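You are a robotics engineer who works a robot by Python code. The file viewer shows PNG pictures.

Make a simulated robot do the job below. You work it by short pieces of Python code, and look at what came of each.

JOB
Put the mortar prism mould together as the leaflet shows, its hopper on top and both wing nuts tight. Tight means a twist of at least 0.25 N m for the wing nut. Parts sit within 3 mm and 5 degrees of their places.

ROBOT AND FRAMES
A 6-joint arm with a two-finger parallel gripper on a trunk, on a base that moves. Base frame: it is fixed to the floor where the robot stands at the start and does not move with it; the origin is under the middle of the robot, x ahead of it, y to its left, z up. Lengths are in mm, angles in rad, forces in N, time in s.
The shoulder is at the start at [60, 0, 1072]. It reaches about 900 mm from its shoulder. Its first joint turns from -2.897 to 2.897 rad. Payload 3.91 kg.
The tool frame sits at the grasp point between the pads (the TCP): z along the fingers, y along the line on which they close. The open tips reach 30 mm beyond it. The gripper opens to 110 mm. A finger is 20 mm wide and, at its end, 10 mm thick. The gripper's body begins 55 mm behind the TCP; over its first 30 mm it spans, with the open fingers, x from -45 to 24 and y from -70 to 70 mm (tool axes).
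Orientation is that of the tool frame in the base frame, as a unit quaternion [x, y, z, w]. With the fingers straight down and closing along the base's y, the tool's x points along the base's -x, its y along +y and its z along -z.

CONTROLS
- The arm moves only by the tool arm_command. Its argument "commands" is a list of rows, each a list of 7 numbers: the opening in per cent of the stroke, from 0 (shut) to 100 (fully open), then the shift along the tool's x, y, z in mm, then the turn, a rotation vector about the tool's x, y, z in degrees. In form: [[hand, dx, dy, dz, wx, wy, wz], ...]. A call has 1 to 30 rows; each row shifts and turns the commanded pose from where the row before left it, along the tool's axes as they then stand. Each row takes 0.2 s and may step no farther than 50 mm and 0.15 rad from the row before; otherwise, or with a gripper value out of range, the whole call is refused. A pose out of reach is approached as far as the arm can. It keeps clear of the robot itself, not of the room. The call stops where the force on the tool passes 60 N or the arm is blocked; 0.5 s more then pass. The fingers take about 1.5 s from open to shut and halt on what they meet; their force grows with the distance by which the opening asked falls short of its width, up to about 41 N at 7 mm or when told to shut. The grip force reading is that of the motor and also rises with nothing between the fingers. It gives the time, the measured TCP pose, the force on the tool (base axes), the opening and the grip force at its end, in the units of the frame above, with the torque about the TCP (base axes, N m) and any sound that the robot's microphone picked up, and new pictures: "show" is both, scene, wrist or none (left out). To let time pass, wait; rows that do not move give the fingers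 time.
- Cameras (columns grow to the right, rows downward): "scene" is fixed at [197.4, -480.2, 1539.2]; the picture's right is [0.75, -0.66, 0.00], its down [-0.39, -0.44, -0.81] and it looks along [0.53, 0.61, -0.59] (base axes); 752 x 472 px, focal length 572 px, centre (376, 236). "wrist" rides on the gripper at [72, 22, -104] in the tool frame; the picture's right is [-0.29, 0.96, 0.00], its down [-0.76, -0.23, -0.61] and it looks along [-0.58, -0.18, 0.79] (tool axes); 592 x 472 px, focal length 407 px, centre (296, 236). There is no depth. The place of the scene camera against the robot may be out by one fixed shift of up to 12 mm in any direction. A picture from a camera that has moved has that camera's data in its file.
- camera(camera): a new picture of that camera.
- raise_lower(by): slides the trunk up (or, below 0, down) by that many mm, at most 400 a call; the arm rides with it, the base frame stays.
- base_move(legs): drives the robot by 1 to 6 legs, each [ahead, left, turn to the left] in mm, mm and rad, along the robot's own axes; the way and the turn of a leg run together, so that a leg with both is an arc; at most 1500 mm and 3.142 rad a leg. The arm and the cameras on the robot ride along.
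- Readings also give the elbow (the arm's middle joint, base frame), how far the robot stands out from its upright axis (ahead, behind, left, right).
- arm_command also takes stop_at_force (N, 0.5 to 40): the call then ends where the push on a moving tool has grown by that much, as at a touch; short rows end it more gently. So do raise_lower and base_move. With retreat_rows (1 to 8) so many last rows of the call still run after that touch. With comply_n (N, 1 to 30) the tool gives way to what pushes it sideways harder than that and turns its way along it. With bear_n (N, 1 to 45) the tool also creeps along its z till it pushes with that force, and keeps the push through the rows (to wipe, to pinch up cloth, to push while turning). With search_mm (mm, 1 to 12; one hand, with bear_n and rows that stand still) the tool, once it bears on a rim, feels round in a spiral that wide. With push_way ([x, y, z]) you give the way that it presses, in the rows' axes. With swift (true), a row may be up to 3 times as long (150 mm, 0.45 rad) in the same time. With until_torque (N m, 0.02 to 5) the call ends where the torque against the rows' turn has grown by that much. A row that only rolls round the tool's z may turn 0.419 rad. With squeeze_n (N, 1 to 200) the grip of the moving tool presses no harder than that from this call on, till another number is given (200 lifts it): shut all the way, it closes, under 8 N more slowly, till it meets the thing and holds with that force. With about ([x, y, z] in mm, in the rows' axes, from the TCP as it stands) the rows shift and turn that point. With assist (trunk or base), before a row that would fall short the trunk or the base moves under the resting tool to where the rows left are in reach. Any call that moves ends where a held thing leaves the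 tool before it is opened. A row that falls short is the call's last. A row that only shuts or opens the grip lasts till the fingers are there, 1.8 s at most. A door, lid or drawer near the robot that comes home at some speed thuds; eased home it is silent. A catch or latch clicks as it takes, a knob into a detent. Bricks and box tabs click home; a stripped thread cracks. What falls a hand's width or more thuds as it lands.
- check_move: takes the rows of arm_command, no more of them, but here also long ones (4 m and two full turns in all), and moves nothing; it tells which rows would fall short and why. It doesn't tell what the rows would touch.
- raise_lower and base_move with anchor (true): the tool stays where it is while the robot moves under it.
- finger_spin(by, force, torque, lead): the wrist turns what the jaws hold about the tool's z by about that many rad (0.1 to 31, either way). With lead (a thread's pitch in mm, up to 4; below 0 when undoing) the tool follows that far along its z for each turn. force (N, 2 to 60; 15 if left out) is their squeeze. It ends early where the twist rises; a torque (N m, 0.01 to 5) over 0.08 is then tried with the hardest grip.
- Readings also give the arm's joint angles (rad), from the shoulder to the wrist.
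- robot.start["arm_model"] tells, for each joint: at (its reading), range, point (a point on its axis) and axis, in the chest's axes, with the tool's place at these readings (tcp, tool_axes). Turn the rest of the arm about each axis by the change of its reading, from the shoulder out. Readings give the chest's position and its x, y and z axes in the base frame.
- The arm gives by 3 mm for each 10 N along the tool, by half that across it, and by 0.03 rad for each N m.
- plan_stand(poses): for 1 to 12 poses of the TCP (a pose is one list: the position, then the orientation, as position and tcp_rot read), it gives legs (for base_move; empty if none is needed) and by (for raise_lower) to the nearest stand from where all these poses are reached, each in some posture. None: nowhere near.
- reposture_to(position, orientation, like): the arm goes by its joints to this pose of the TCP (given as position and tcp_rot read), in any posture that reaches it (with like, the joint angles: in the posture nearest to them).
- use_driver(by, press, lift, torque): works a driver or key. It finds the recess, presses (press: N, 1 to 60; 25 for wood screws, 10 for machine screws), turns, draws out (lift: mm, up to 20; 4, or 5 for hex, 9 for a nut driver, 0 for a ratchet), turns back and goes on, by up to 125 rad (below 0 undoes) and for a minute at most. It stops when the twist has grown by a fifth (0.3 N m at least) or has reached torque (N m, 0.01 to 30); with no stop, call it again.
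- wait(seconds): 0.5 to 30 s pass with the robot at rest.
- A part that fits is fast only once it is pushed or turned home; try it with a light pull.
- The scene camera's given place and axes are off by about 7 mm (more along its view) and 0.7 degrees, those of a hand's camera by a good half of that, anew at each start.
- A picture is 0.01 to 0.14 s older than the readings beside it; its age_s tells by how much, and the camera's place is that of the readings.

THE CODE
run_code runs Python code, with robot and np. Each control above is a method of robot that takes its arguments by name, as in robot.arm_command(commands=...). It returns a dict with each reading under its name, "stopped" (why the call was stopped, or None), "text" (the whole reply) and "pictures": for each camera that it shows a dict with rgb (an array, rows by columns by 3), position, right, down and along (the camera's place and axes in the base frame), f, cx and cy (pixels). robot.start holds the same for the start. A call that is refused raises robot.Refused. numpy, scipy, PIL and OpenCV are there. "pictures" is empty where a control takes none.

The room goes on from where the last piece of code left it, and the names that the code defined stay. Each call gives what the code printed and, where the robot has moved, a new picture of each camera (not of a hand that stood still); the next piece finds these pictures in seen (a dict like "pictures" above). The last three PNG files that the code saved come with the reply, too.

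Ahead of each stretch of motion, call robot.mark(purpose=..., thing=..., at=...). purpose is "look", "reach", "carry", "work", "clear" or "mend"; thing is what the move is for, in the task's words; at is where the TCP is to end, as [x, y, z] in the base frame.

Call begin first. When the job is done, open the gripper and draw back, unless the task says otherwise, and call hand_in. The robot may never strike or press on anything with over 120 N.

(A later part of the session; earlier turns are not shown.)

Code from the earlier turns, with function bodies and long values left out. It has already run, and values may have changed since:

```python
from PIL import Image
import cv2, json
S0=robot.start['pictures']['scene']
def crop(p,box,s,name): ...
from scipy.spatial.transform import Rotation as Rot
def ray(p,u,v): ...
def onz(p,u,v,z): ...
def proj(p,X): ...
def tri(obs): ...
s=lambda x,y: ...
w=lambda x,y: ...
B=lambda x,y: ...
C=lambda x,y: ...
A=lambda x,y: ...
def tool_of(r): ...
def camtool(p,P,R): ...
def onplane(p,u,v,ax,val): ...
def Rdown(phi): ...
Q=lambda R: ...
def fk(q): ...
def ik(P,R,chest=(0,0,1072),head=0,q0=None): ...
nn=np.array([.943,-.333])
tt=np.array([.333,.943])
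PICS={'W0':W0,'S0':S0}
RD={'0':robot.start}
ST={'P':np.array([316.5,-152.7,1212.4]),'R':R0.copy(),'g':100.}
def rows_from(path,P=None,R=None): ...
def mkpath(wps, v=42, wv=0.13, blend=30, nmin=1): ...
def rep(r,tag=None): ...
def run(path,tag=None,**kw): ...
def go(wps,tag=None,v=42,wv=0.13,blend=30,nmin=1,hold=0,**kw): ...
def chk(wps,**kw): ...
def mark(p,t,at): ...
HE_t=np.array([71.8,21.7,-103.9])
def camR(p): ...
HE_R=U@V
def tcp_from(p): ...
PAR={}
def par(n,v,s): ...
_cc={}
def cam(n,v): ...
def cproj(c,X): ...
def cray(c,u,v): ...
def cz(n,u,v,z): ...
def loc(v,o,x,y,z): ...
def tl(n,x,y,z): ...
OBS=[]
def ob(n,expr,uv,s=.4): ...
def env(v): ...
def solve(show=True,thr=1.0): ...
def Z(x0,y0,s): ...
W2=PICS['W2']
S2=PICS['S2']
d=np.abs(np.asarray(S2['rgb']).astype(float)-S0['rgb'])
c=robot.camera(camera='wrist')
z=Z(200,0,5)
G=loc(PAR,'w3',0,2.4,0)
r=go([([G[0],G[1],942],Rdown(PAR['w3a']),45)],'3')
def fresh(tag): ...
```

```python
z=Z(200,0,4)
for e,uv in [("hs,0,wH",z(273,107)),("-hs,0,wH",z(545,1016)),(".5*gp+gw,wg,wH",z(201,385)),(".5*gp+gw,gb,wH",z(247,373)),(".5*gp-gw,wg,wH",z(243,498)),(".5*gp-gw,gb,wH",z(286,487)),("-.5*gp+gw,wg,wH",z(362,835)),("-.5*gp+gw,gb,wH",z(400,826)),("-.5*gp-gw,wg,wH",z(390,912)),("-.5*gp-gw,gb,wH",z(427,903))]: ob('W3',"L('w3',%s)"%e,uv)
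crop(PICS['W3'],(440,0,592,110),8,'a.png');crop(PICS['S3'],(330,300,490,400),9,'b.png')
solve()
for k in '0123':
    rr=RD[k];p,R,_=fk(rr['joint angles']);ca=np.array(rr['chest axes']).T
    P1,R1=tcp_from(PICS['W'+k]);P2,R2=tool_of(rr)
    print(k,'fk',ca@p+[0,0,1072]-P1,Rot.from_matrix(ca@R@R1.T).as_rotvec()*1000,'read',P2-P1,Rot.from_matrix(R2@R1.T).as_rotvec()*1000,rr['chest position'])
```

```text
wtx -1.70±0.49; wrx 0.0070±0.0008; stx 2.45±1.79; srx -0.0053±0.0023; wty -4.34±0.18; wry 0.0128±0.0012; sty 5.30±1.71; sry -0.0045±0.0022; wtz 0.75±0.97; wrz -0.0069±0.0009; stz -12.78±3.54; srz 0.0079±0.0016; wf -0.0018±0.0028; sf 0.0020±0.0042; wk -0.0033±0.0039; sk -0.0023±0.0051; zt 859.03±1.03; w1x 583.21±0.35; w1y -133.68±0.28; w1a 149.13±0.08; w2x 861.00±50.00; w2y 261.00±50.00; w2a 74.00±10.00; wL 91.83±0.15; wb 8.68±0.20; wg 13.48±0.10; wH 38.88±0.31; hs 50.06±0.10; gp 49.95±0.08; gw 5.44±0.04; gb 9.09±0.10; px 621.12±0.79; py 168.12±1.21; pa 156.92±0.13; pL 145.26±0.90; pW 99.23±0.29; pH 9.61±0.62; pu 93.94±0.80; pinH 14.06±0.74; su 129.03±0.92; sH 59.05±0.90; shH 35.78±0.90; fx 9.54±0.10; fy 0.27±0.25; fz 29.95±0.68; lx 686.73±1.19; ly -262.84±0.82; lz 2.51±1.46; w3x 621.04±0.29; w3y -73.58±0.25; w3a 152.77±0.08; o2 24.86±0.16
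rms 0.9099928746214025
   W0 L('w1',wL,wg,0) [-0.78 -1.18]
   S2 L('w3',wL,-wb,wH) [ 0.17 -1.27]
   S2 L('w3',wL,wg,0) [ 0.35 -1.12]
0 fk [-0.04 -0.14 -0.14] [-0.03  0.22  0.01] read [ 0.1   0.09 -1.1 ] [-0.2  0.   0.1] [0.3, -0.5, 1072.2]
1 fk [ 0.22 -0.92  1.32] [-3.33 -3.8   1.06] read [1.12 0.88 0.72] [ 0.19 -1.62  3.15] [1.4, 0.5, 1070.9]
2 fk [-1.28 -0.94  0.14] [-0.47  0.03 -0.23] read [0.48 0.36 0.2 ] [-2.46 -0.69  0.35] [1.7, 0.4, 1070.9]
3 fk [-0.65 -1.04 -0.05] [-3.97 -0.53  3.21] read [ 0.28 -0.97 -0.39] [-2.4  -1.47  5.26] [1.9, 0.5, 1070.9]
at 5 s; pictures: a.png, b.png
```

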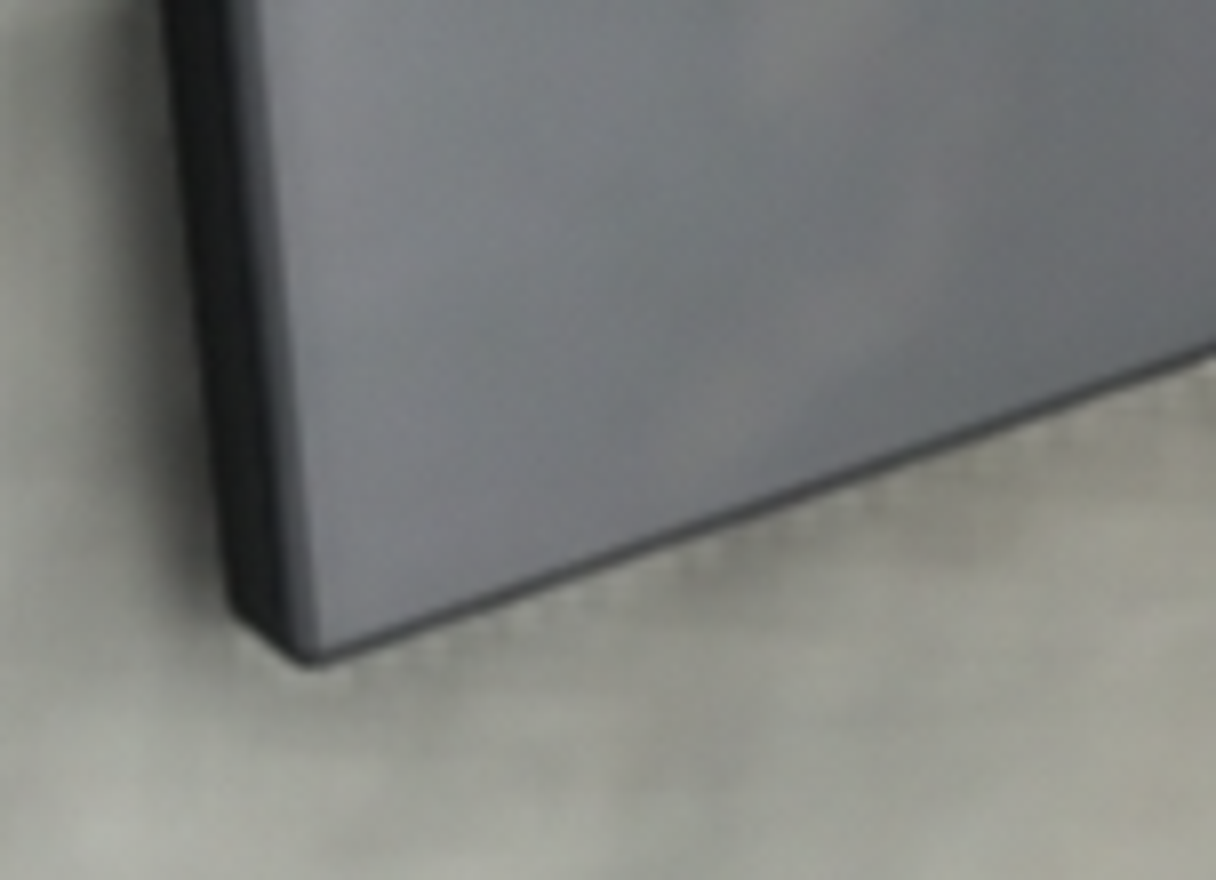

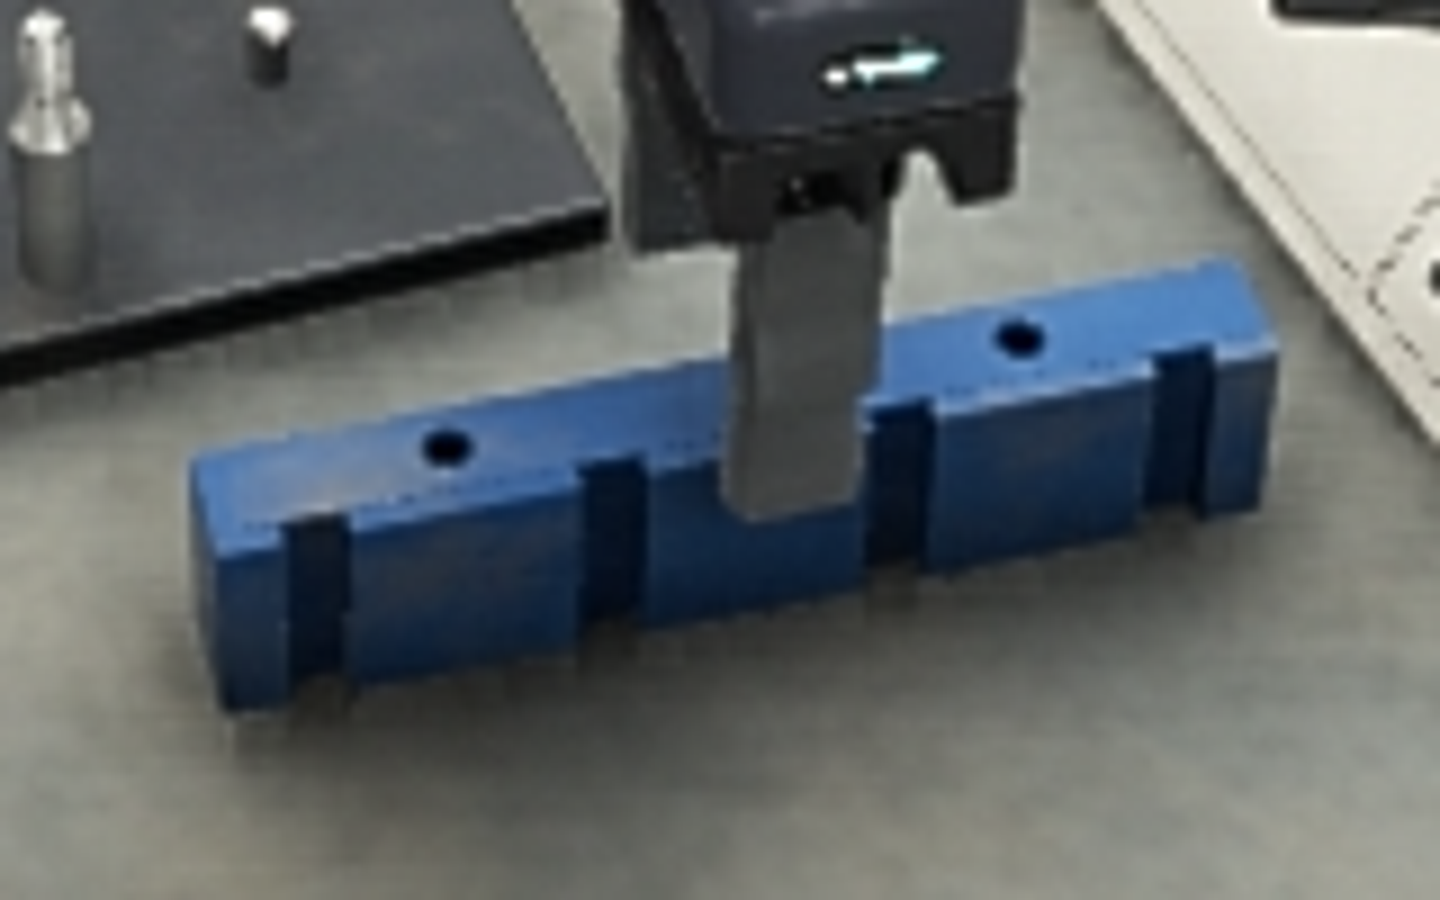

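```python
OBS[:]=[o for o in OBS if o[0]!='S2']
par('w4x',620,3);par('w4y',-74,3);par('w4a',152.7,1)
old=[o for o in OBS if o[0]=='W2' and 'w3' in o[1]];OBS[:]=[o for o in OBS if not(o[0]=='W2' and 'w3' in o[1])]
for o in old: ob('W2',o[1].replace('w3','w4'),o[3],o[4])
z=Z(330,300,9)
for e,uv in [("hs,0,wH",z(446,447)),("-hs,0,wH",z(1020,338)),("wL,-wb,wH",z(191,460)),("wL,wg,wH",z(216,557)),("wL,wg,0",z(222,714)),("-wL,-wb,wH",z(1233,259)),("-wL,wg,wH",z(1280,348)),("-wL,wg,0",z(1260,509))]: ob('S3',"L('w3',%s)"%e,uv)
z=Z(440,0,8);ob('W3',"L('p',-pW,pL,pH-.5)",z(303,676),.7);ob('W3',"L('p',-pW,pL,.5)",z(228,612),.7)
def viewpar(n,st=.4,sr=.0025):
    for a in 'xyz': par('e'+n+'t'+a,0,st);par('e'+n+'r'+a,0,sr)
def vpose(n,v):
    if n not in _cc: _cc[n]=tcp_from(PICS[n]) if n[0]=='W' else (np.array(PICS[n]['position']),camR(PICS[n]))
    P,R=_cc[n];e='e'+n
    if e+'tx' in v: P=P+[v[e+'tx'],v[e+'ty'],v[e+'tz']];R=cv2.Rodrigues(np.array([v[e+'rx'],v[e+'ry'],v[e+'rz']]))[0]@R
    return P,R
def cam(n,v):
    P,R=vpose(n,v);p=PICS[n]
    if n[0]=='W':
        C=P+R@(HE_t+[v['wtx'],v['wty'],v['wtz']]);M=R@HE_R@cv2.Rodrigues(np.array([v['wrx'],v['wry'],v['wrz']]))[0];f=p['f']*(1+v['wf']);k=v['wk']
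    else:
        C=P+R@np.array([v['stx'],v['sty'],v['stz']]);M=R@cv2.Rodrigues(np.array([v['srx'],v['sry'],v['srz']]))[0];f=p['f']*(1+v['sf']);k=v['sk']
    return C,M,f,k,p['cx'],p['cy']
def env(v):
    e=dict(v);e['L']=lambda o,x,y,z:loc(v,o,x,y,z);e['np']=np
    def T(n,x,y,z):
        P,R=vpose(n,v);return P+R@np.array([x,y,z])
    def Hd(n,h,x,y,z):
        # a point of a held part: part frame = tool x, -y, -z, with a small turn and an offset
        P,R=vpose(n,v);M=cv2.Rodrigues(np.array([v[h+'rx'],v[h+'ry'],v[h+'rz']]))[0]
        return P+R@(np.array([v[h+'x'],v[h+'y'],v[h+'z']])+M@np.array([x,-y,-z]))
    e['T']=T;e['H']=Hd;return e
for n in('W1','W2','W3'):viewpar(n)
import time;t0=time.time();solve();print(time.time()-t0)
```

```text
wtx -1.58±0.55; wrx 0.0056±0.0012; stx 0.16±1.90; srx -0.0100±0.0023; wty -3.79±0.24; wry 0.0099±0.0017; sty 2.16±1.73; sry -0.0014±0.0023; wtz 0.71±1.01; wrz -0.0078±0.0016; stz -10.37±3.63; srz 0.0054±0.0018; wf -0.0024±0.0034; sf 0.0004±0.0043; wk 0.0008±0.0041; sk -0.0004±0.0050; zt 858.91±1.29; w1x 584.09±0.57; w1y -134.16±0.49; w1a 149.18±0.14; w2x 861.00±50.00; w2y 261.00±50.00; w2a 74.00±10.00; wL 91.82±0.30; wb 8.67±0.19; wg 13.43±0.11; wH 39.07±0.36; hs 50.05±0.20; gp 50.02±0.19; gw 5.44±0.04; gb 9.03±0.11; px 620.01±0.89; py 164.45±1.20; pa 156.92±0.14; pL 143.46±0.91; pW 99.07±0.34; pH 10.54±0.53; pu 92.97±0.80; pinH 13.73±0.74; su 127.63±0.92; sH 58.69±0.91; shH 35.42±0.91; fx 9.55±0.10; fy 0.33±0.26; fz 29.96±0.68; lx 688.06±1.40; ly -263.59±1.11; lz 3.00±1.47; w3x 620.85±0.54; w3y -73.56±0.45; w3a 152.75±0.15; o2 24.85±0.17; w4x 621.15±0.63; w4y -73.69±0.51; w4a 152.76±0.19; eW1tx 0.42±0.34; eW1rx 0.0004±0.0017; eW1ty -0.01±0.32; eW1ry -0.0031±0.0016; eW1tz -0.02±0.34; eW1rz 0.0011±0.0019; eW2tx -0.02±0.40; eW2rx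 0.0002±0.0021; eW2ty -0.01±0.40; eW2ry -0.0003±0.0021; eW2tz 0.30±0.34; eW2rz 0.0000±0.0025; eW3tx -0.13±0.37; eW3rx 0.0005±0.0024; eW3ty -0.03±0.36; eW3ry -0.0000±0.0023; eW3tz -0.07±0.33; eW3rz 0.0010±0.0021
rms 0.5914177062576654
   W3 L('p',-pW,pL,pH-.5) [-0.56 -1.1 ]
   W3 L('p',-pW,pL,.5) [1.01 0.51]
0.9936859607696533
at 5 s; pictures: none, as the robot has not moved
```

```python
G=loc(PAR,'w3',0,2.25,0);print(G)
mark('reach','first end wall',[G[0],G[1],899])
p=mkpath([([G[0],G[1],899],Rdown(PAR['w3a']),36)],v=25)
p+=[(p[-1][0],p[-1][1],0)]
r=run(p,'4');fresh('4')
```

```text
[619.82 -75.56 858.91]
4 t 6.8 stop None P [619.4 -75.3 899.5] phi 152.59 zax [-0. -2.] F [-1.0, -1.5, 0.2] T [0.0, -0.03, -0.05] op 22.2 40.8
    {"joints allow a turn about the tool's z of": [2.618, -3.316]}
tcp [618.09 -75.03 899.53] phi 152.50 z [0.27 1.71]
at 7 s; pictures: scene, wrist
```

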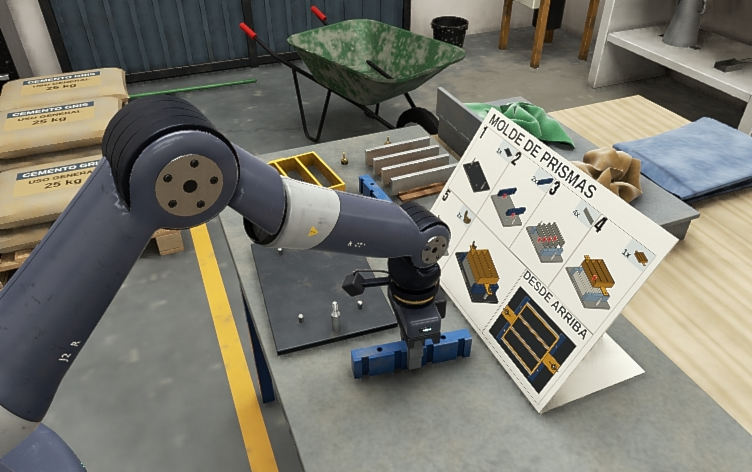

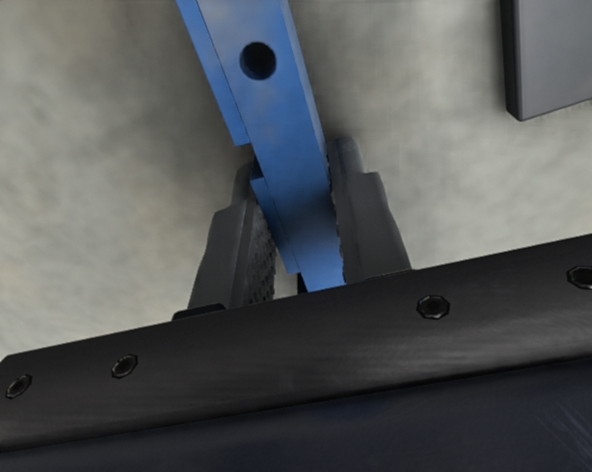

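```python
T1=loc(PAR,'p',0,-PAR['pu']+2.25,0);print(T1)
mark('carry','first end wall',[T1[0],T1[1],909])
r=go([([615,-65,995],Rdown(154),0),([575,178,995],Rdown(157),0)],'5',v=38,blend=35);fresh('5')
crop(PICS['W5'],(380,0,592,260),5,'a.png');crop(PICS['W5'],(30,80,260,330),5,'b.png');crop(PICS['W5'],(170,0,390,310),4,'c.png')
```

```text
[655.57 247.91 858.91]
5 t 10.0 stop None P [575.6 176.9 993.1] phi 157.04 zax [-2.  0.] F [-0.6, -0.2, -11.0] T [0.0, 0.06, -0.01] op 22.2 41.2
    {"joints allow a turn about the tool's z of": [2.269, -3.665]}
tcp [574.97 176.63 994.85] phi 156.95 z [0.04 1.03]
at 10 s; pictures: scene, wrist, a.png, b.png, c.png
```

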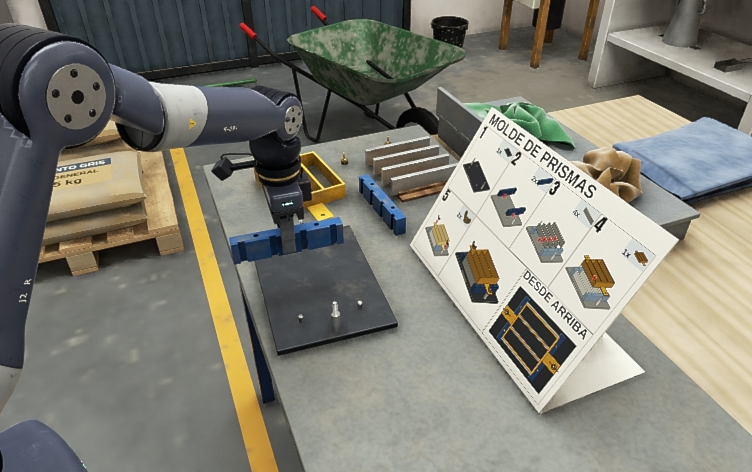

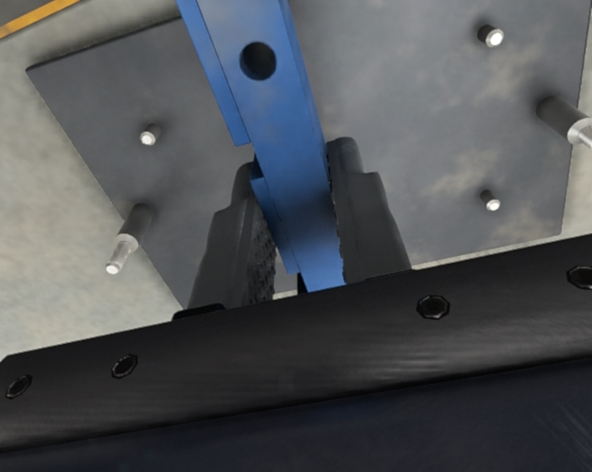

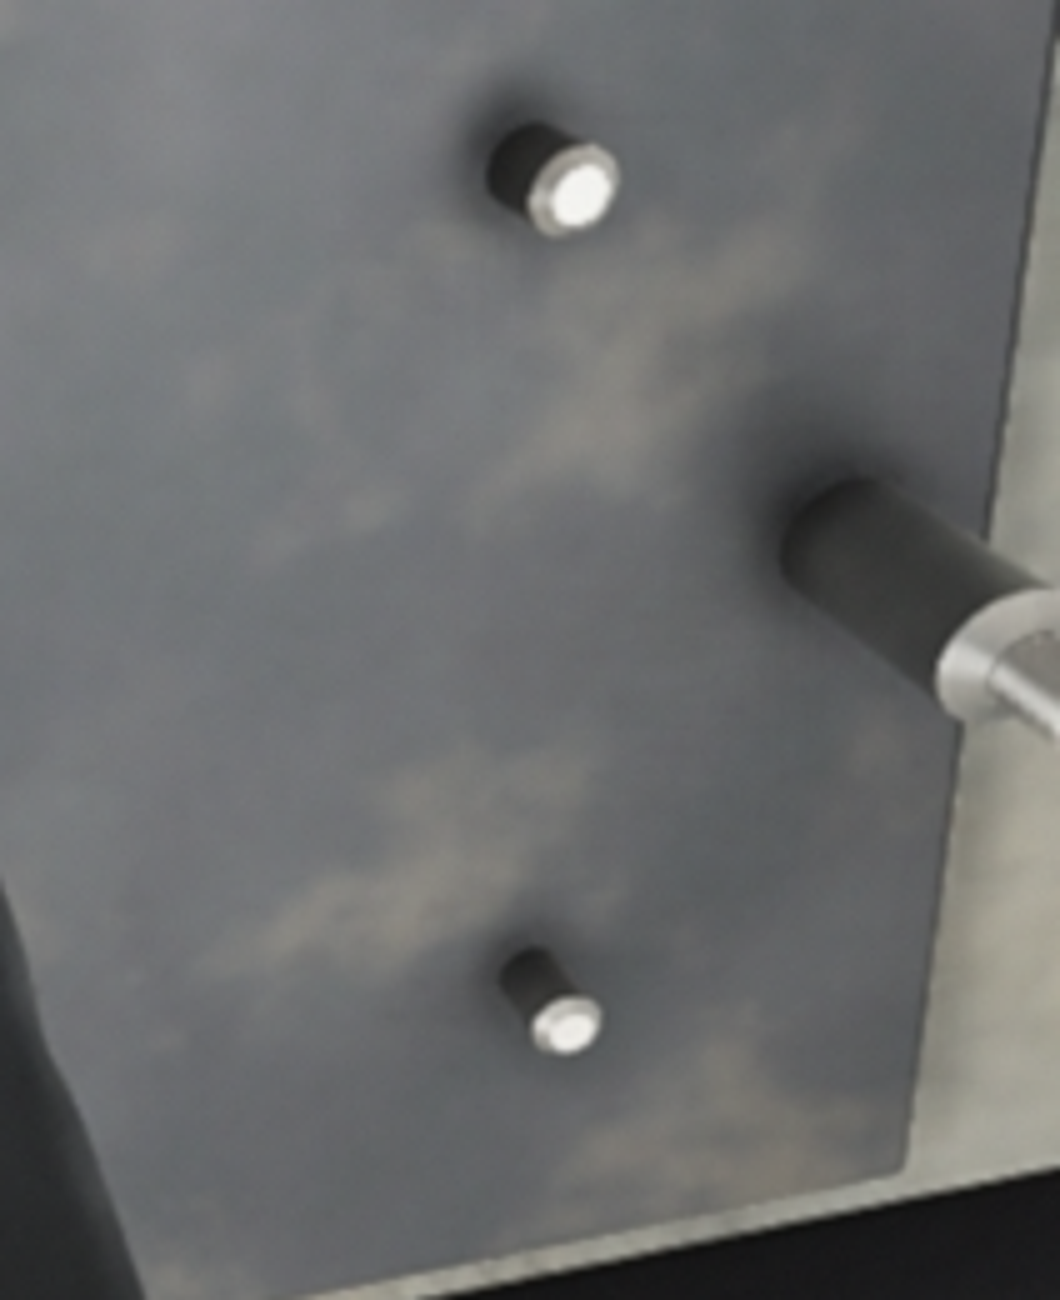

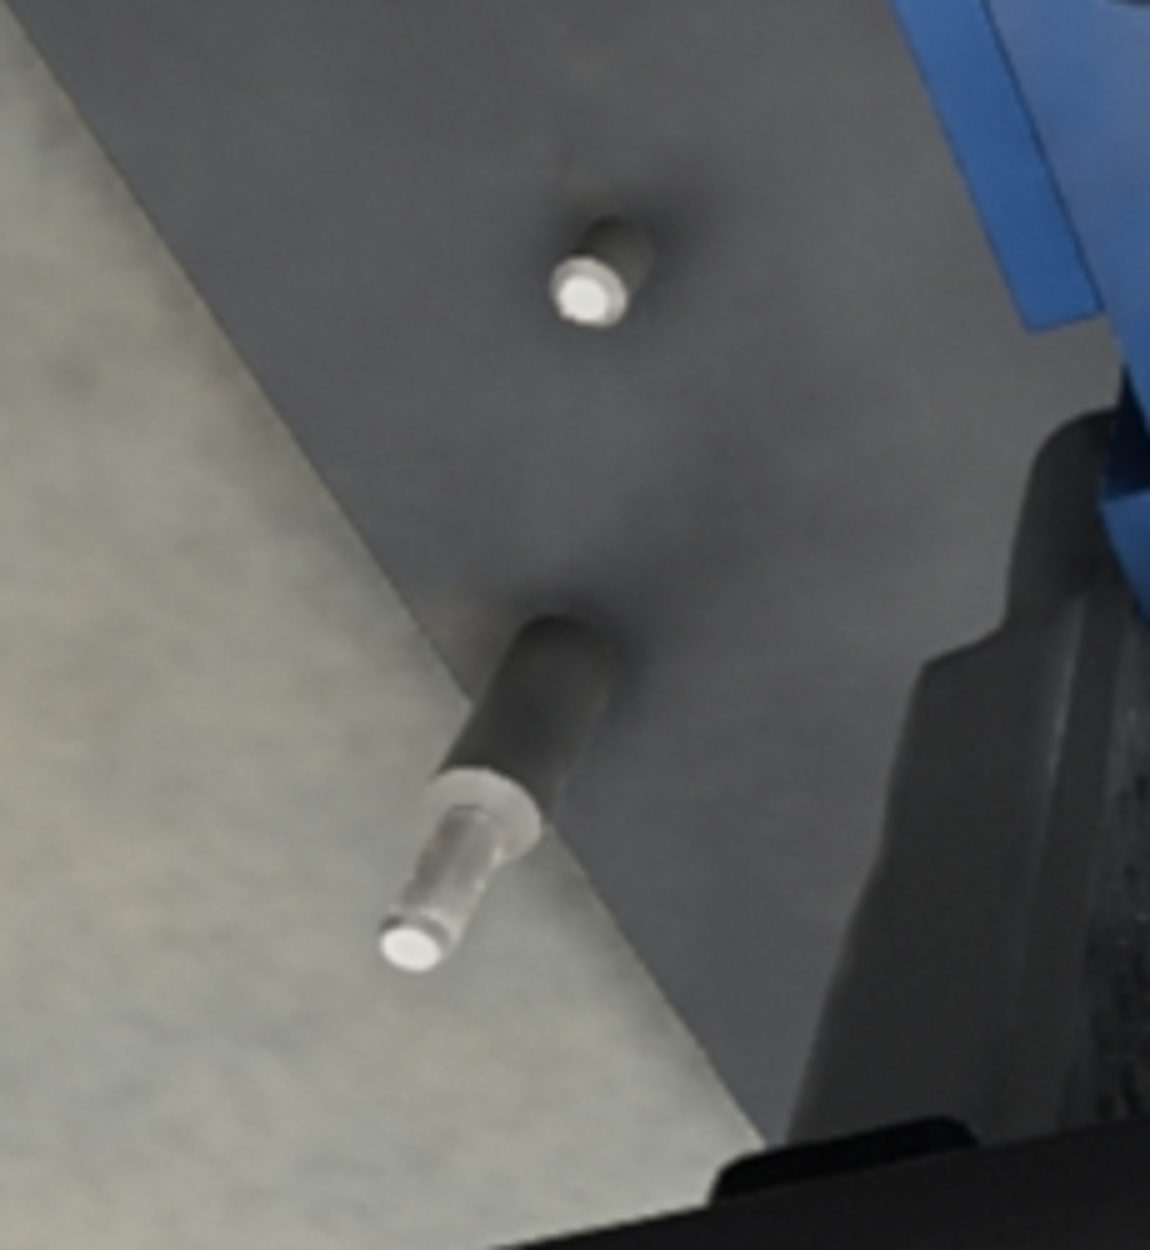

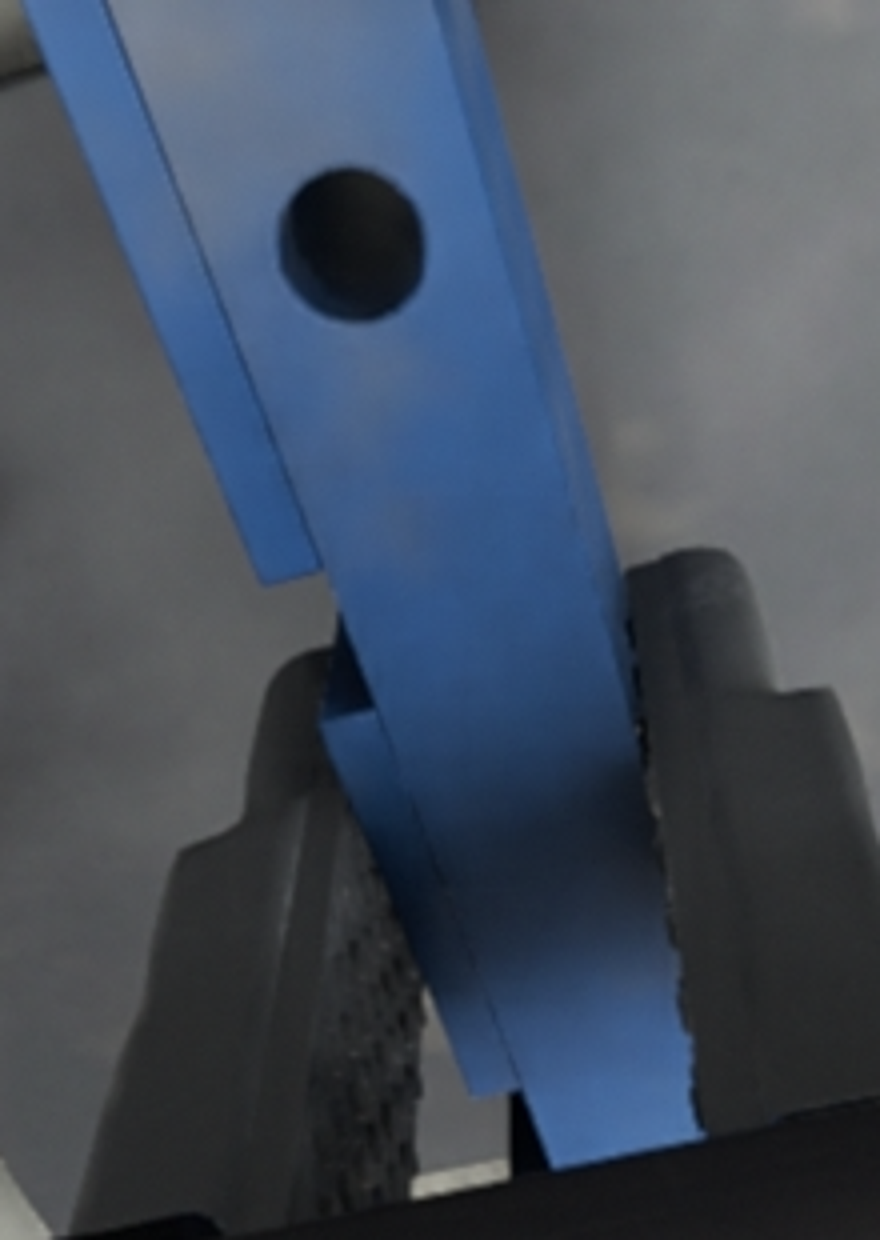

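```python
def heldpar(h,x=0,y=0,z=40,sy=.4,sr=(.004,.01,.004)):
    par(h+'x',x,5);par(h+'y',y,sy);par(h+'z',z,5)
    for a,s in zip('xyz',sr): par(h+'r'+a,0,s)
heldpar('ha',y=2.25);viewpar('W5');viewpar('W4')
z=Z(170,0,4)
for e,uv in [("hs,0,wH",z(352,245)),(".5*gp+gw,wg,wH",z(263,586)),(".5*gp+gw,gb,wH",z(323,569)),(".5*gp-gw,wg,wH",z(320,722)),(".5*gp-gw,gb,wH",z(377,708)),("-.5*gp+gw,wg,wH",z(472,1097)),("-.5*gp+gw,gb,wH",z(522,1089))]: ob('W5',"H('W5','ha',%s)"%e,uv)
z=Z(380,0,5);z2=Z(30,80,5)
par('pinT',14,3);par('sT',60,3)
for e,uv in [("hs,-pu,pH+pinT",z(582,194)),("-hs,-pu,pH+pinT",z(571,1030)),("hs,pu,pH+pinT",z2(584,298)),("0,su,pH+sT",z2(412,947)),("0,su,pH+shH",z2(483,815))]: ob('W5',"L('p',%s)"%e,uv,.3)
ob('W5',"L('p',-pW,-pL,pH-.5)",z(906,1172),.7)
crop(PICS['W5'],(0,40,80,100),10,'a.png');crop(PICS['W4'],(480,70,560,130),10,'b.png');crop(PICS['S5'],(215,195,375,285),9,'c.png')
solve()
```

```text
wtx -1.21±0.49; wrx 0.0047±0.0012; stx -0.90±1.55; srx -0.0080±0.0015; wty -3.88±0.23; wry 0.0109±0.0015; sty 3.75±1.32; sry -0.0000±0.0018; wtz 0.49±0.97; wrz -0.0065±0.0012; stz -9.56±3.58; srz 0.0064±0.0015; wf -0.0001±0.0028; sf 0.0016±0.0042; wk 0.0020±0.0037; sk -0.0002±0.0049; zt 860.19±1.06; w1x 583.73±0.51; w1y -134.09±0.47; w1a 149.12±0.13; w2x 861.00±50.00; w2y 261.00±50.00; w2a 74.00±10.00; wL 91.46±0.22; wb 8.68±0.19; wg 13.32±0.09; wH 38.80±0.30; hs 49.77±0.13; gp 49.79±0.14; gw 5.47±0.04; gb 8.93±0.09; px 620.40±0.51; py 163.99±0.53; pa 156.79±0.10; pL 143.67±0.41; pW 98.75±0.25; pH 10.68±0.47; pu 93.12±0.31; pinH 13.44±0.71; su 127.21±0.39; sH 58.10±0.89; shH 34.61±0.59; fx 9.54±0.10; fy 0.33±0.25; fz 29.97±0.68; lx 687.34±1.35; ly -263.05±1.02; lz 2.64±1.44; w3x 620.56±0.46; w3y -73.63±0.42; w3a 152.67±0.14; o2 24.85±0.16; w4x 620.71±0.57; w4y -73.83±0.49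; w4a 152.75±0.19; eW1tx 0.44±0.34; eW1rx 0.0004±0.0017; eW1ty -0.01±0.32; eW1ry -0.0023±0.0016; eW1tz -0.00±0.33; eW1rz 0.0008±0.0019; eW2tx -0.01±0.40; eW2rx 0.0001±0.0021; eW2ty -0.00±0.40; eW2ry -0.0004±0.0021; eW2tz 0.38±0.35; eW2rz 0.0000±0.0025; eW3tx -0.10±0.33; eW3rx -0.0003±0.0023; eW3ty -0.31±0.35; eW3ry -0.0004±0.0023; eW3tz 0.03±0.32; eW3rz 0.0006±0.0021; hax -1.65±0.59; hay 2.28±0.20; haz 39.60±1.03; harx -0.0004±0.0037; hary 0.0016±0.0070; harz -0.0009±0.0023; eW5tx -0.21±0.36; eW5rx 0.0002±0.0023; eW5ty 0.24±0.39; eW5ry 0.0013±0.0019; eW5tz -0.17±0.37; eW5rz 0.0003±0.0017; eW4tx 0.00±0.40; eW4rx -0.0000±0.0025; eW4ty 0.00±0.40; eW4ry -0.0000±0.0025; eW4tz -0.00±0.40; eW4rz 0.0000±0.0025; pinT 14.51±0.62; sT 58.34±0.60
rms 0.6239751856618319
   W0 T('W0',-1*fx,1*(55+fy),fz) [-0.2  -1.09]
at 10 s; pictures: a.png, b.png, c.png
```

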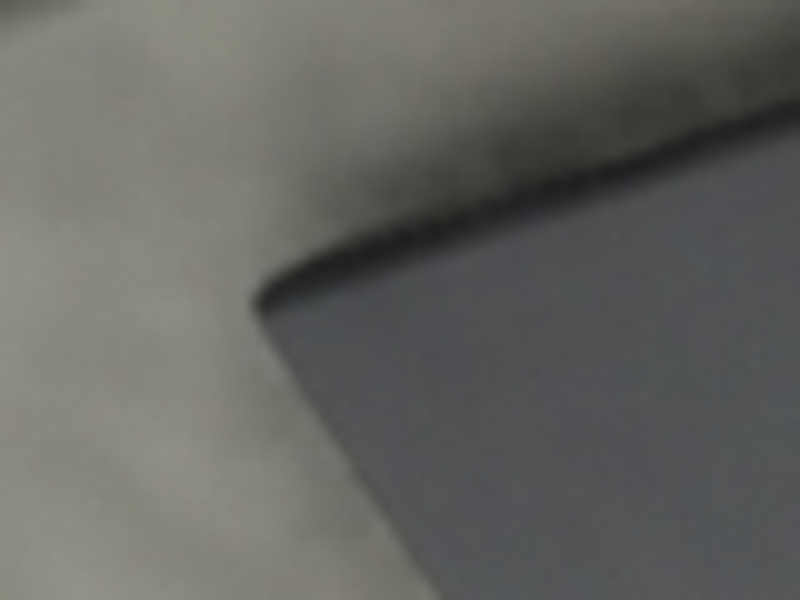

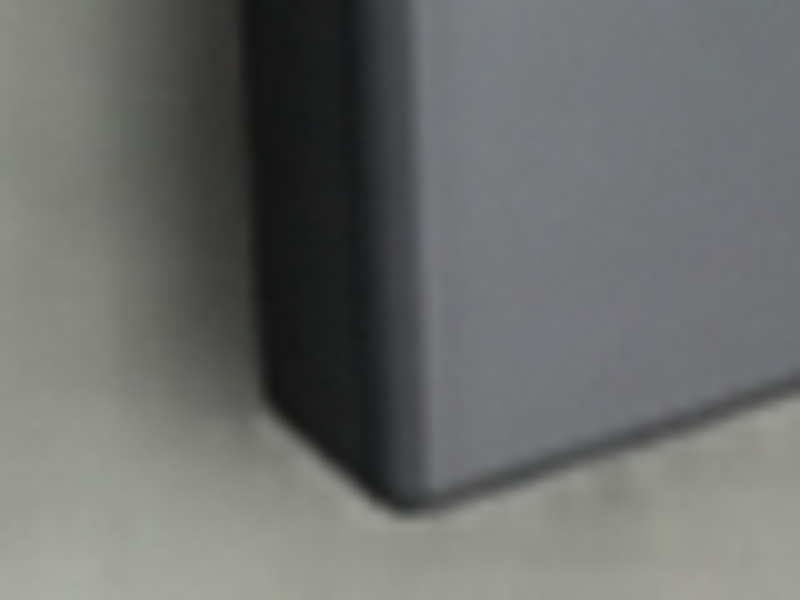

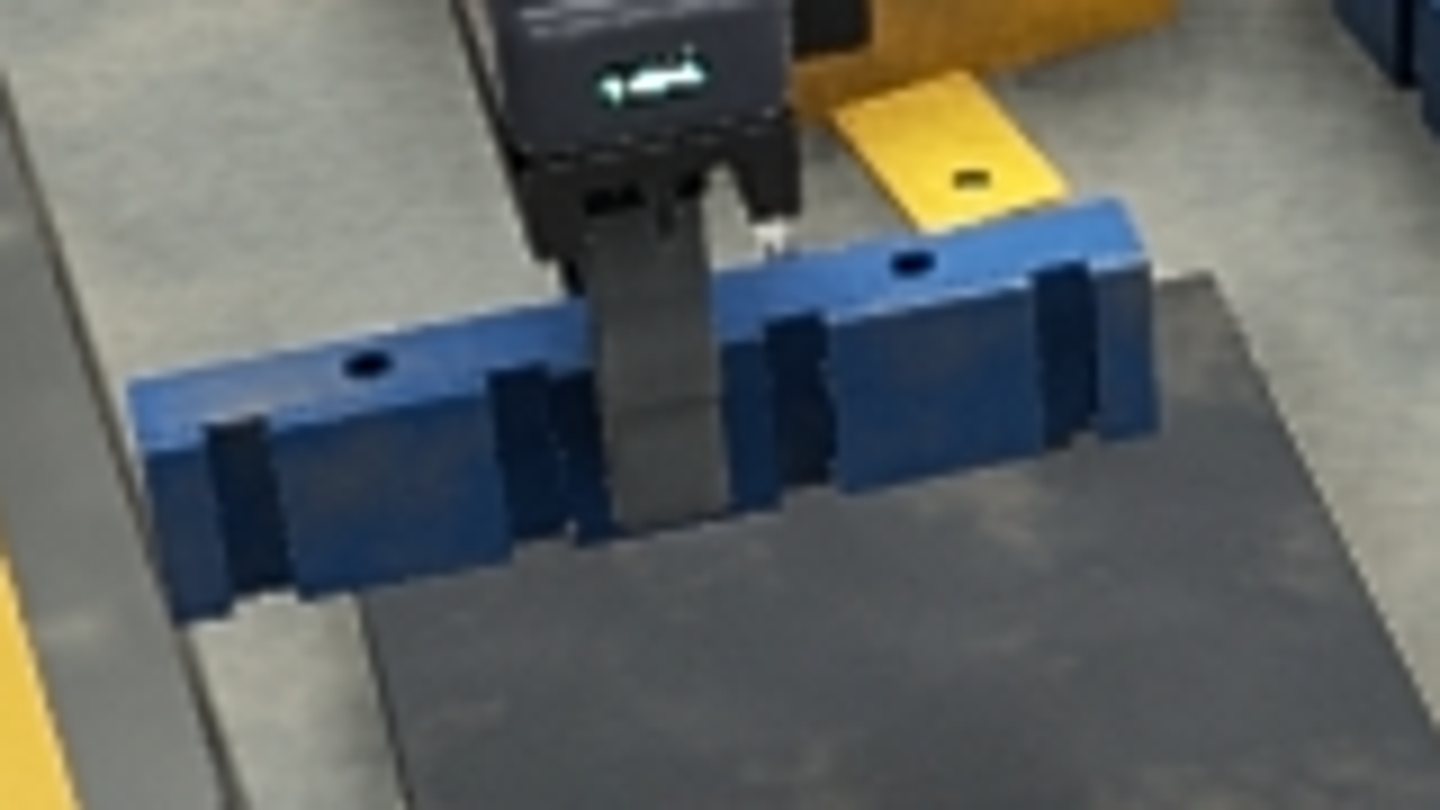

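```python
ob('W5',"L('p',pW,pL,pH-.5)",(24.8,70.3),.7);ob('W4',"L('p',-pW,pL,pH-.5)",(480+39.5,70+52.5),1)
z=Z(215,195,9)
for e,uv in [("hs,0,wH",z(366,364)),("-hs,0,wH",z(911,262)),("wL,-wb,wH",z(127,384)),("wL,wg,wH",z(145,456)),("wL,wg,0",z(175,626)),("-wL,-wb,wH",z(1119,196)),("-wL,wg,wH",z(1150,259)),("-wL,wg,0",z(1158,431))]: ob('S5',"H('W5','ha',%s)"%e,uv)
solve(['p','ha','zt','hs','wH'])
def place_tcp(h,target,phi):
    R=Rdown(phi+np.degrees(PAR[h+'rz']));return target-R@np.array([PAR[h+'x'],PAR[h+'y'],PAR[h+'z']]),R
T1,RT=place_tcp('ha',loc(PAR,'p',0,-PAR['pu'],PAR['pH']),PAR['pa']);print(T1)
mark('carry','first end wall',T1)
r=go([(T1+[-2,-4,62],RT,0),(T1+[0,0,22],RT,0)],'6',v=30,blend=20);fresh('6')
```

```text
zt 860.20±1.01; wH 38.84±0.27; hs 49.80±0.12; px 620.48±0.50; py 163.85±0.49; pa 156.78±0.09; pL 143.89±0.36; pW 98.73±0.22; pH 10.66±0.45; pu 93.26±0.28; pinH 13.30±0.68; hax -1.73±0.38; hay 2.32±0.19; haz 39.59±0.94; harx -0.0004±0.0037; hary -0.0007±0.0032; harz -0.0012±0.0020; pinT 14.43±0.54
rms 0.6129676866705055
   W0 T('W0',-1*fx,1*(55+fy),fz) [-0.2  -1.08]
[654.74 248.11 910.45]
6 t 11.7 stop None P [654.2 248.4 929.7] phi 157.04 zax [-2.  0.] F [-0.5, 0.3, -11.5] T [-0.02, 0.04, 0.03] op 22.2 40.8
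    {"joints allow a turn about the tool's z of": [2.094, -3.665]}
tcp [653.66 247.01 931.28] phi 156.99 z [-3.36  0.46]
at 12 s; pictures: scene, wrist
```

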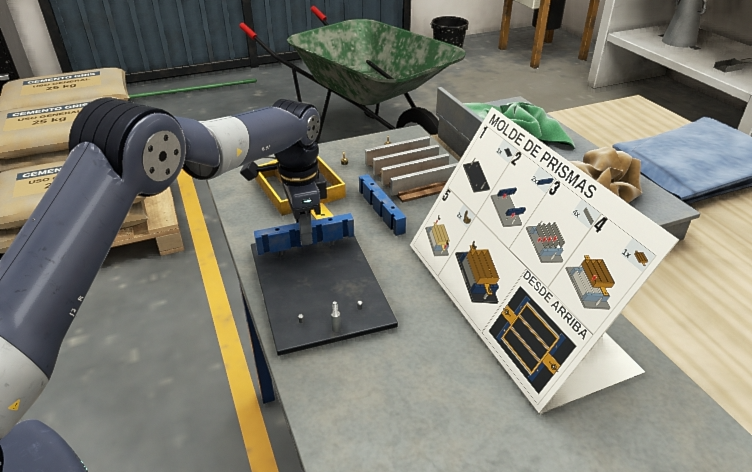

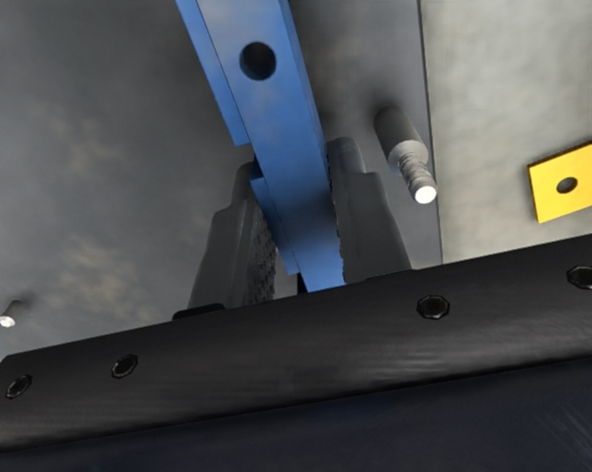

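```python
def over(n,box,s,name,pts=(),lines=()):
    im=np.array(crop(PICS[n],box,s,name));c=cam(n,PAR);f=lambda X:tuple(int(round(t*16)) for t in ((cproj(c,X)-box[:2])*s-.5))
    for X in pts: cv2.circle(im,f(X),3*16,(255,0,0),-1,cv2.LINE_AA,4)
    for a,b in lines: cv2.line(im,f(a),f(b),(255,0,0),1,cv2.LINE_AA,4)
    Image.fromarray(im).save(name)
E=lambda e:eval(e,env(PAR))
over('W6',(350,90,470,230),8,'a.png',[E("L('p',0,-su,pH+sT)"),E("L('p',0,-su,pH+shH)")],[(E("L('p',90,-pL,pH)"),E("L('p',-90,-pL,pH)"))])
over('W6',(0,285,50,340),12,'b.png',[E("L('p',-hs,pu,pH+pinT)")])
crop(PICS['W6'],(510,130,592,240),8,'c.png')
```

```text
at 12 s; pictures: a.png, b.png, c.png
```

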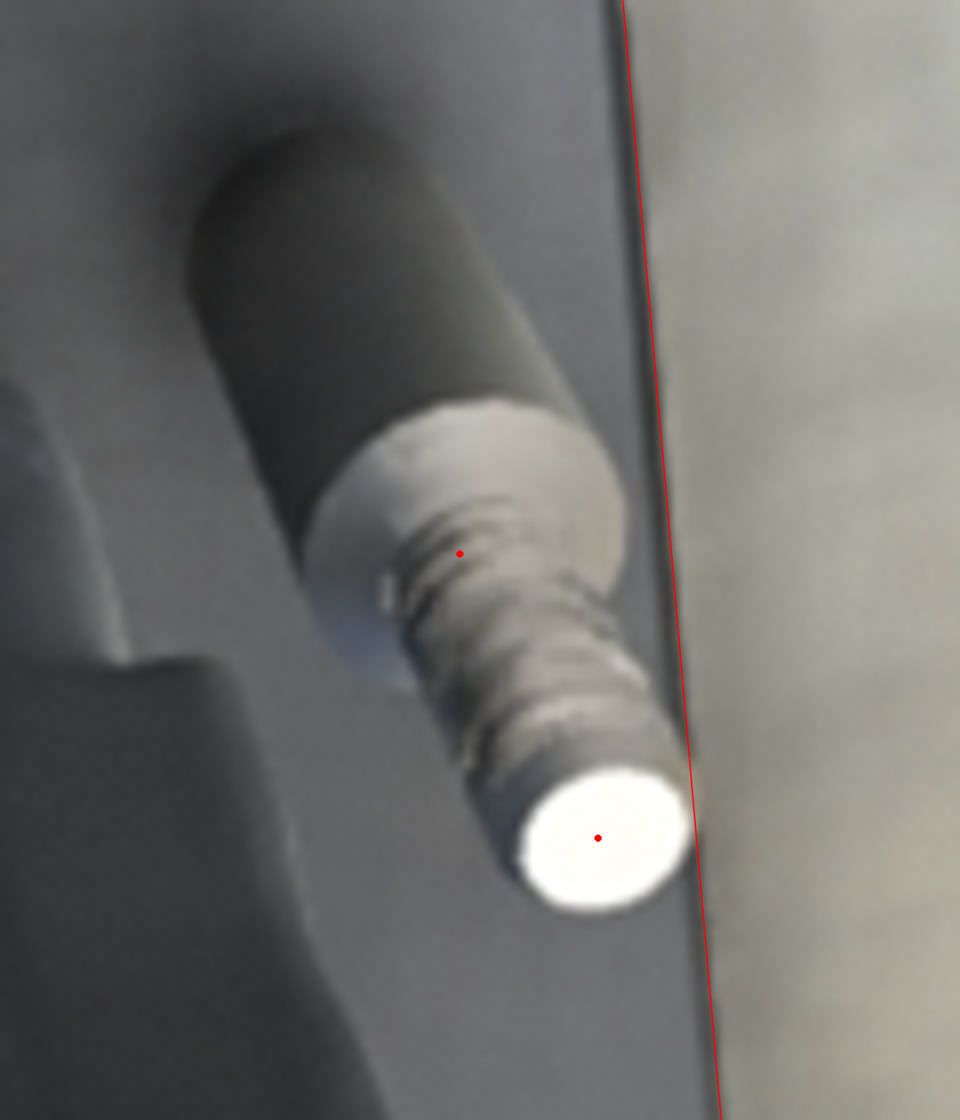

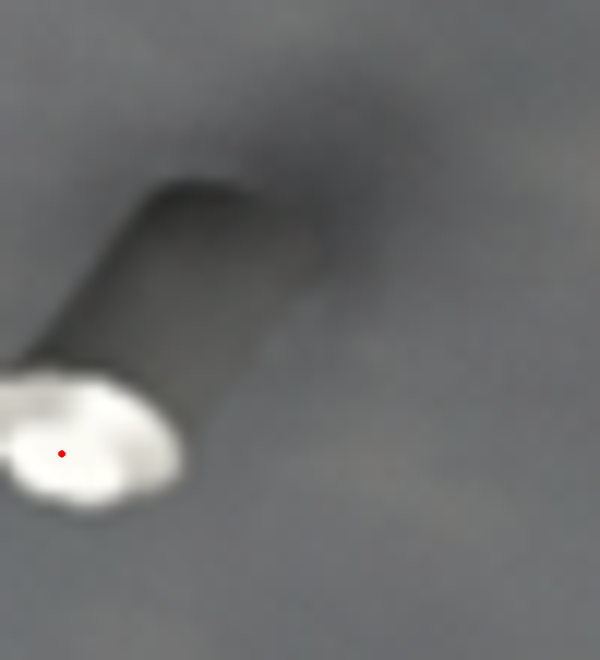

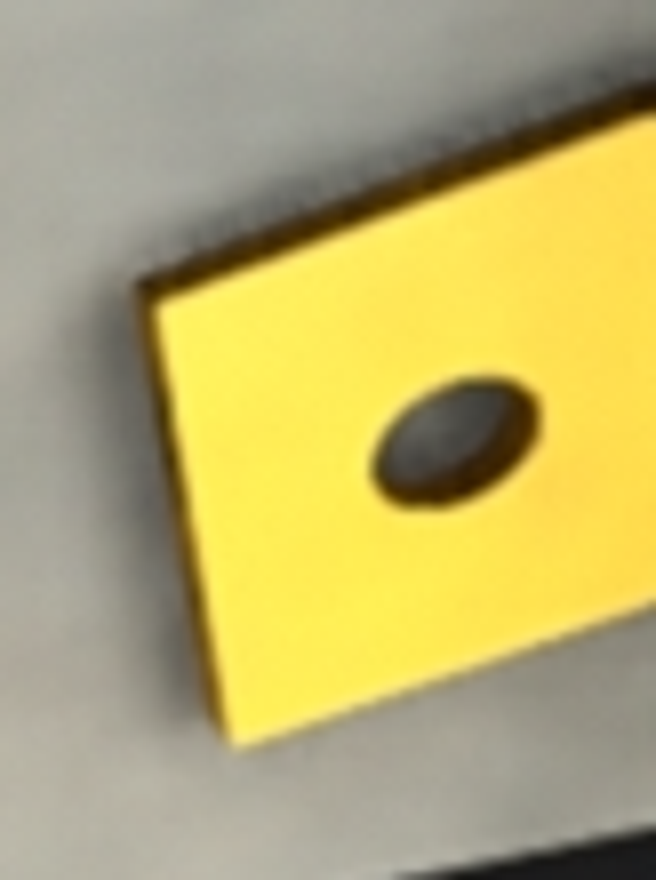

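```python
viewpar('W6');z=Z(350,90,8)
ob('W6',"L('p',0,-su,pH+sT)",z(605,839),.3);ob('W6',"L('p',0,-su,pH+shH)",z(464,548),.6);ob('W6',"L('p',-hs,pu,pH+pinT)",(66/12,285+461/12),.5)
solve(['p','ha','zt','su','sT','eW6'])
T1,RT=place_tcp('ha',loc(PAR,'p',0,-PAR['pu'],PAR['pH']),PAR['pa'])
def sync(n): ST['P'],ST['R']=[a.copy() for a in vpose(n,PAR)];print('sync',ST['P'])
sync('W6');print(T1)
mark('carry','first end wall',T1)
path=[(T1+[0,0,h],RT,0) for h in (18.5,16,13.5,11,7,3,0,-2,-4,-5.5)]
r=run(path,'7',stop_at_force=14);fresh('7')
```

```text
zt 860.20±0.99; px 620.51±0.42; py 163.95±0.35; pa 156.79±0.08; pL 143.95±0.28; pW 98.75±0.20; pH 10.68±0.45; pu 93.24±0.24; pinH 13.28±0.68; su 127.36±0.27; hax -1.73±0.37; hay 2.32±0.19; haz 39.59±0.93; harx -0.0004±0.0037; hary -0.0006±0.0032; harz -0.0011±0.0020; pinT 14.55±0.51; sT 58.51±0.45; eW6tx -0.03±0.32; eW6rx 0.0002±0.0020; eW6ty -0.05±0.34; eW6ry -0.0003±0.0024; eW6tz -0.08±0.34; eW6rz -0.0007±0.0018
rms 0.608955829348276
   W0 T('W0',-1*fx,1*(55+fy),fz) [-0.2 -1.1]
sync [653.63 246.96 931.2 ]
[654.76 248.2  910.47]
7 t 14.5 stop stopped in row 10: the force on the tool changed by as much as was asked; the commanded pose now lies on the row's line, as far along as the tool got P [655.8 249.5 910.5] phi 156.68 zax [-0. -2.] F [-3.4, -0.9, -8.7] T [-0.03, -0.12, 0.09] op 22.2 41.3
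    {"joints allow a turn about the tool's z of": [2.094, -3.665], 'stopped in row 10': "the force on the tool changed by as much as was asked; the commanded pose now lies on the row's line, as far along as the tool got"}
tcp [655.42 248.62 911.09] phi 156.59 z [-0.51 -2.35]
at 15 s; pictures: scene, wrist
```

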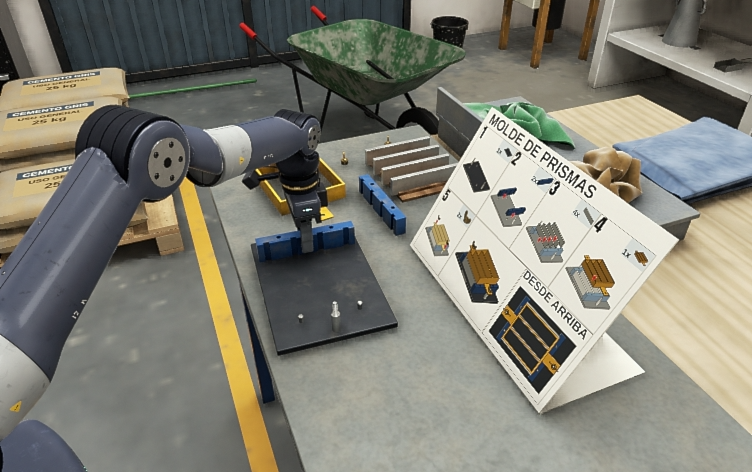

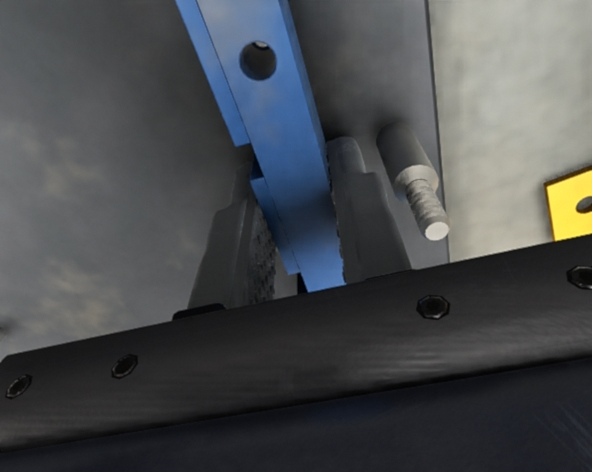

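```python
P=ST['P'].copy();R=ST['R'].copy()
mark('clear','first end wall',P+[0,0,110])
path=[(P,R,26.5),(P+[0,0,15],R,26.5),(P+[0,0,48],R,26.5),(P+[0,0,90],R,45),(P+[0,0,110],R,45)]
r=run(path,'8');fresh('8')
zt=PAR['zt']
for n,uv,z in [('w2 h1',B(792,384),zt+39),('w2 h2',B(917,524),zt+39),
 ('hop1',B(82,281),zt+35),('hop2',B(440,187),zt+35),('hop3',B(632,383),zt+35),('hop4',B(246,492),zt+35),('hop3b',B(633,462),zt),('hop4b',B(252,572),zt),('hop hole',B(498,569),zt+3),
 ('nut1',B(627,258),zt),('nut2',B(887,138),zt+10),
 ('d1 l',B(752,182),zt+46),('d1 r',B(1138,100),zt+46),('d2 l',B(800,235),zt+46),('d2 r',B(1193,153),zt+46),('d3 l',B(851,293),zt+46),('d3 r',B(1253,207),zt+46),('d4 l',B(908,355),zt+46),
 ('leaf bl',A(40,578),zt),('leaf br',A(560,1255),zt),('leaf back',A(980,1087),zt),('leaf tl',A(370,30),1120),('leaf tr',A(1115,560),1120),
 ('table corner',B(1075,28),zt),('table front',(300,472),zt),('table fl',(203,165),zt),('leg',(268,402),0)]:
    X=cz('S0',*uv,z);print(n,X,'n,t',round(X[:2]@nn),round(X[:2]@tt))
```

```text
8 t 17.1 stop None P [ 655.3  249.4 1020.7] phi 156.68 zax [ 2. -2.] F [0.2, 0.2, 0.5] T [0.02, 0.0, -0.01] op 49.2 0.0
    {"joints allow a turn about the tool's z of": [2.094, -3.665]}
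tcp [ 654.01  248.4  1020.96] phi 156.64 z [ 1.9  -1.04]
w2 h1 [876.34 311.41 899.2 ] n,t 723 585
w2 h2 [848.66 215.49 899.2 ] n,t 729 486
hop1 [729.4  551.19 895.2 ] n,t 504 763
hop2 [874.5  521.14 895.2 ] n,t 651 783
hop3 [838.12 355.26 895.2 ] n,t 672 614
hop4 [694.2  387.82 895.2 ] n,t 525 597
hop3b [838.69 357.45 860.2 ] n,t 672 616
hop4b [694.41 390.88 860.2 ] n,t 525 600
hop hole [757.37 331.36 863.2 ] n,t 604 565
nut1 [932.04 477.1  860.2 ] n,t 720 760
nut2 [1066.43  469.78  870.2 ] n,t 849 798
d1 l [955.7  426.31 906.2 ] n,t 759 720
d1 r [1117.23  375.18  906.2 ] n,t 929 726
d2 l [941.87 382.09 906.2 ] n,t 761 674
d2 r [1100.63  328.73  906.2 ] n,t 928 677
d3 l [927.11 336.59 906.2 ] n,t 762 626
d3 r [1085.72  282.86  906.2 ] n,t 930 628
d4 l [912.85 290.02 906.2 ] n,t 764 577
leaf bl [825.03 139.6  860.2 ] n,t 732 406
leaf br [ 689.19 -263.29  860.2 ] n,t 738 -19
leaf back [ 869.97 -323.24  860.2 ] n,t 928 -15
leaf tl [ 968.63   90.17 1120.  ] n,t 883 408
leaf tr [ 833.72 -310.44 1120.  ] n,t 890 -15
table corner [1214.07  506.26  860.2 ] n,t 976 882
table front [ 385.09 -112.28  860.2 ] n,t 401 22
table fl [672.33 696.41 860.2 ] n,t 402 881
leg [695.65 631.43   0.  ] n,t 446 827
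at 17 s; pictures: scene, wrist
```

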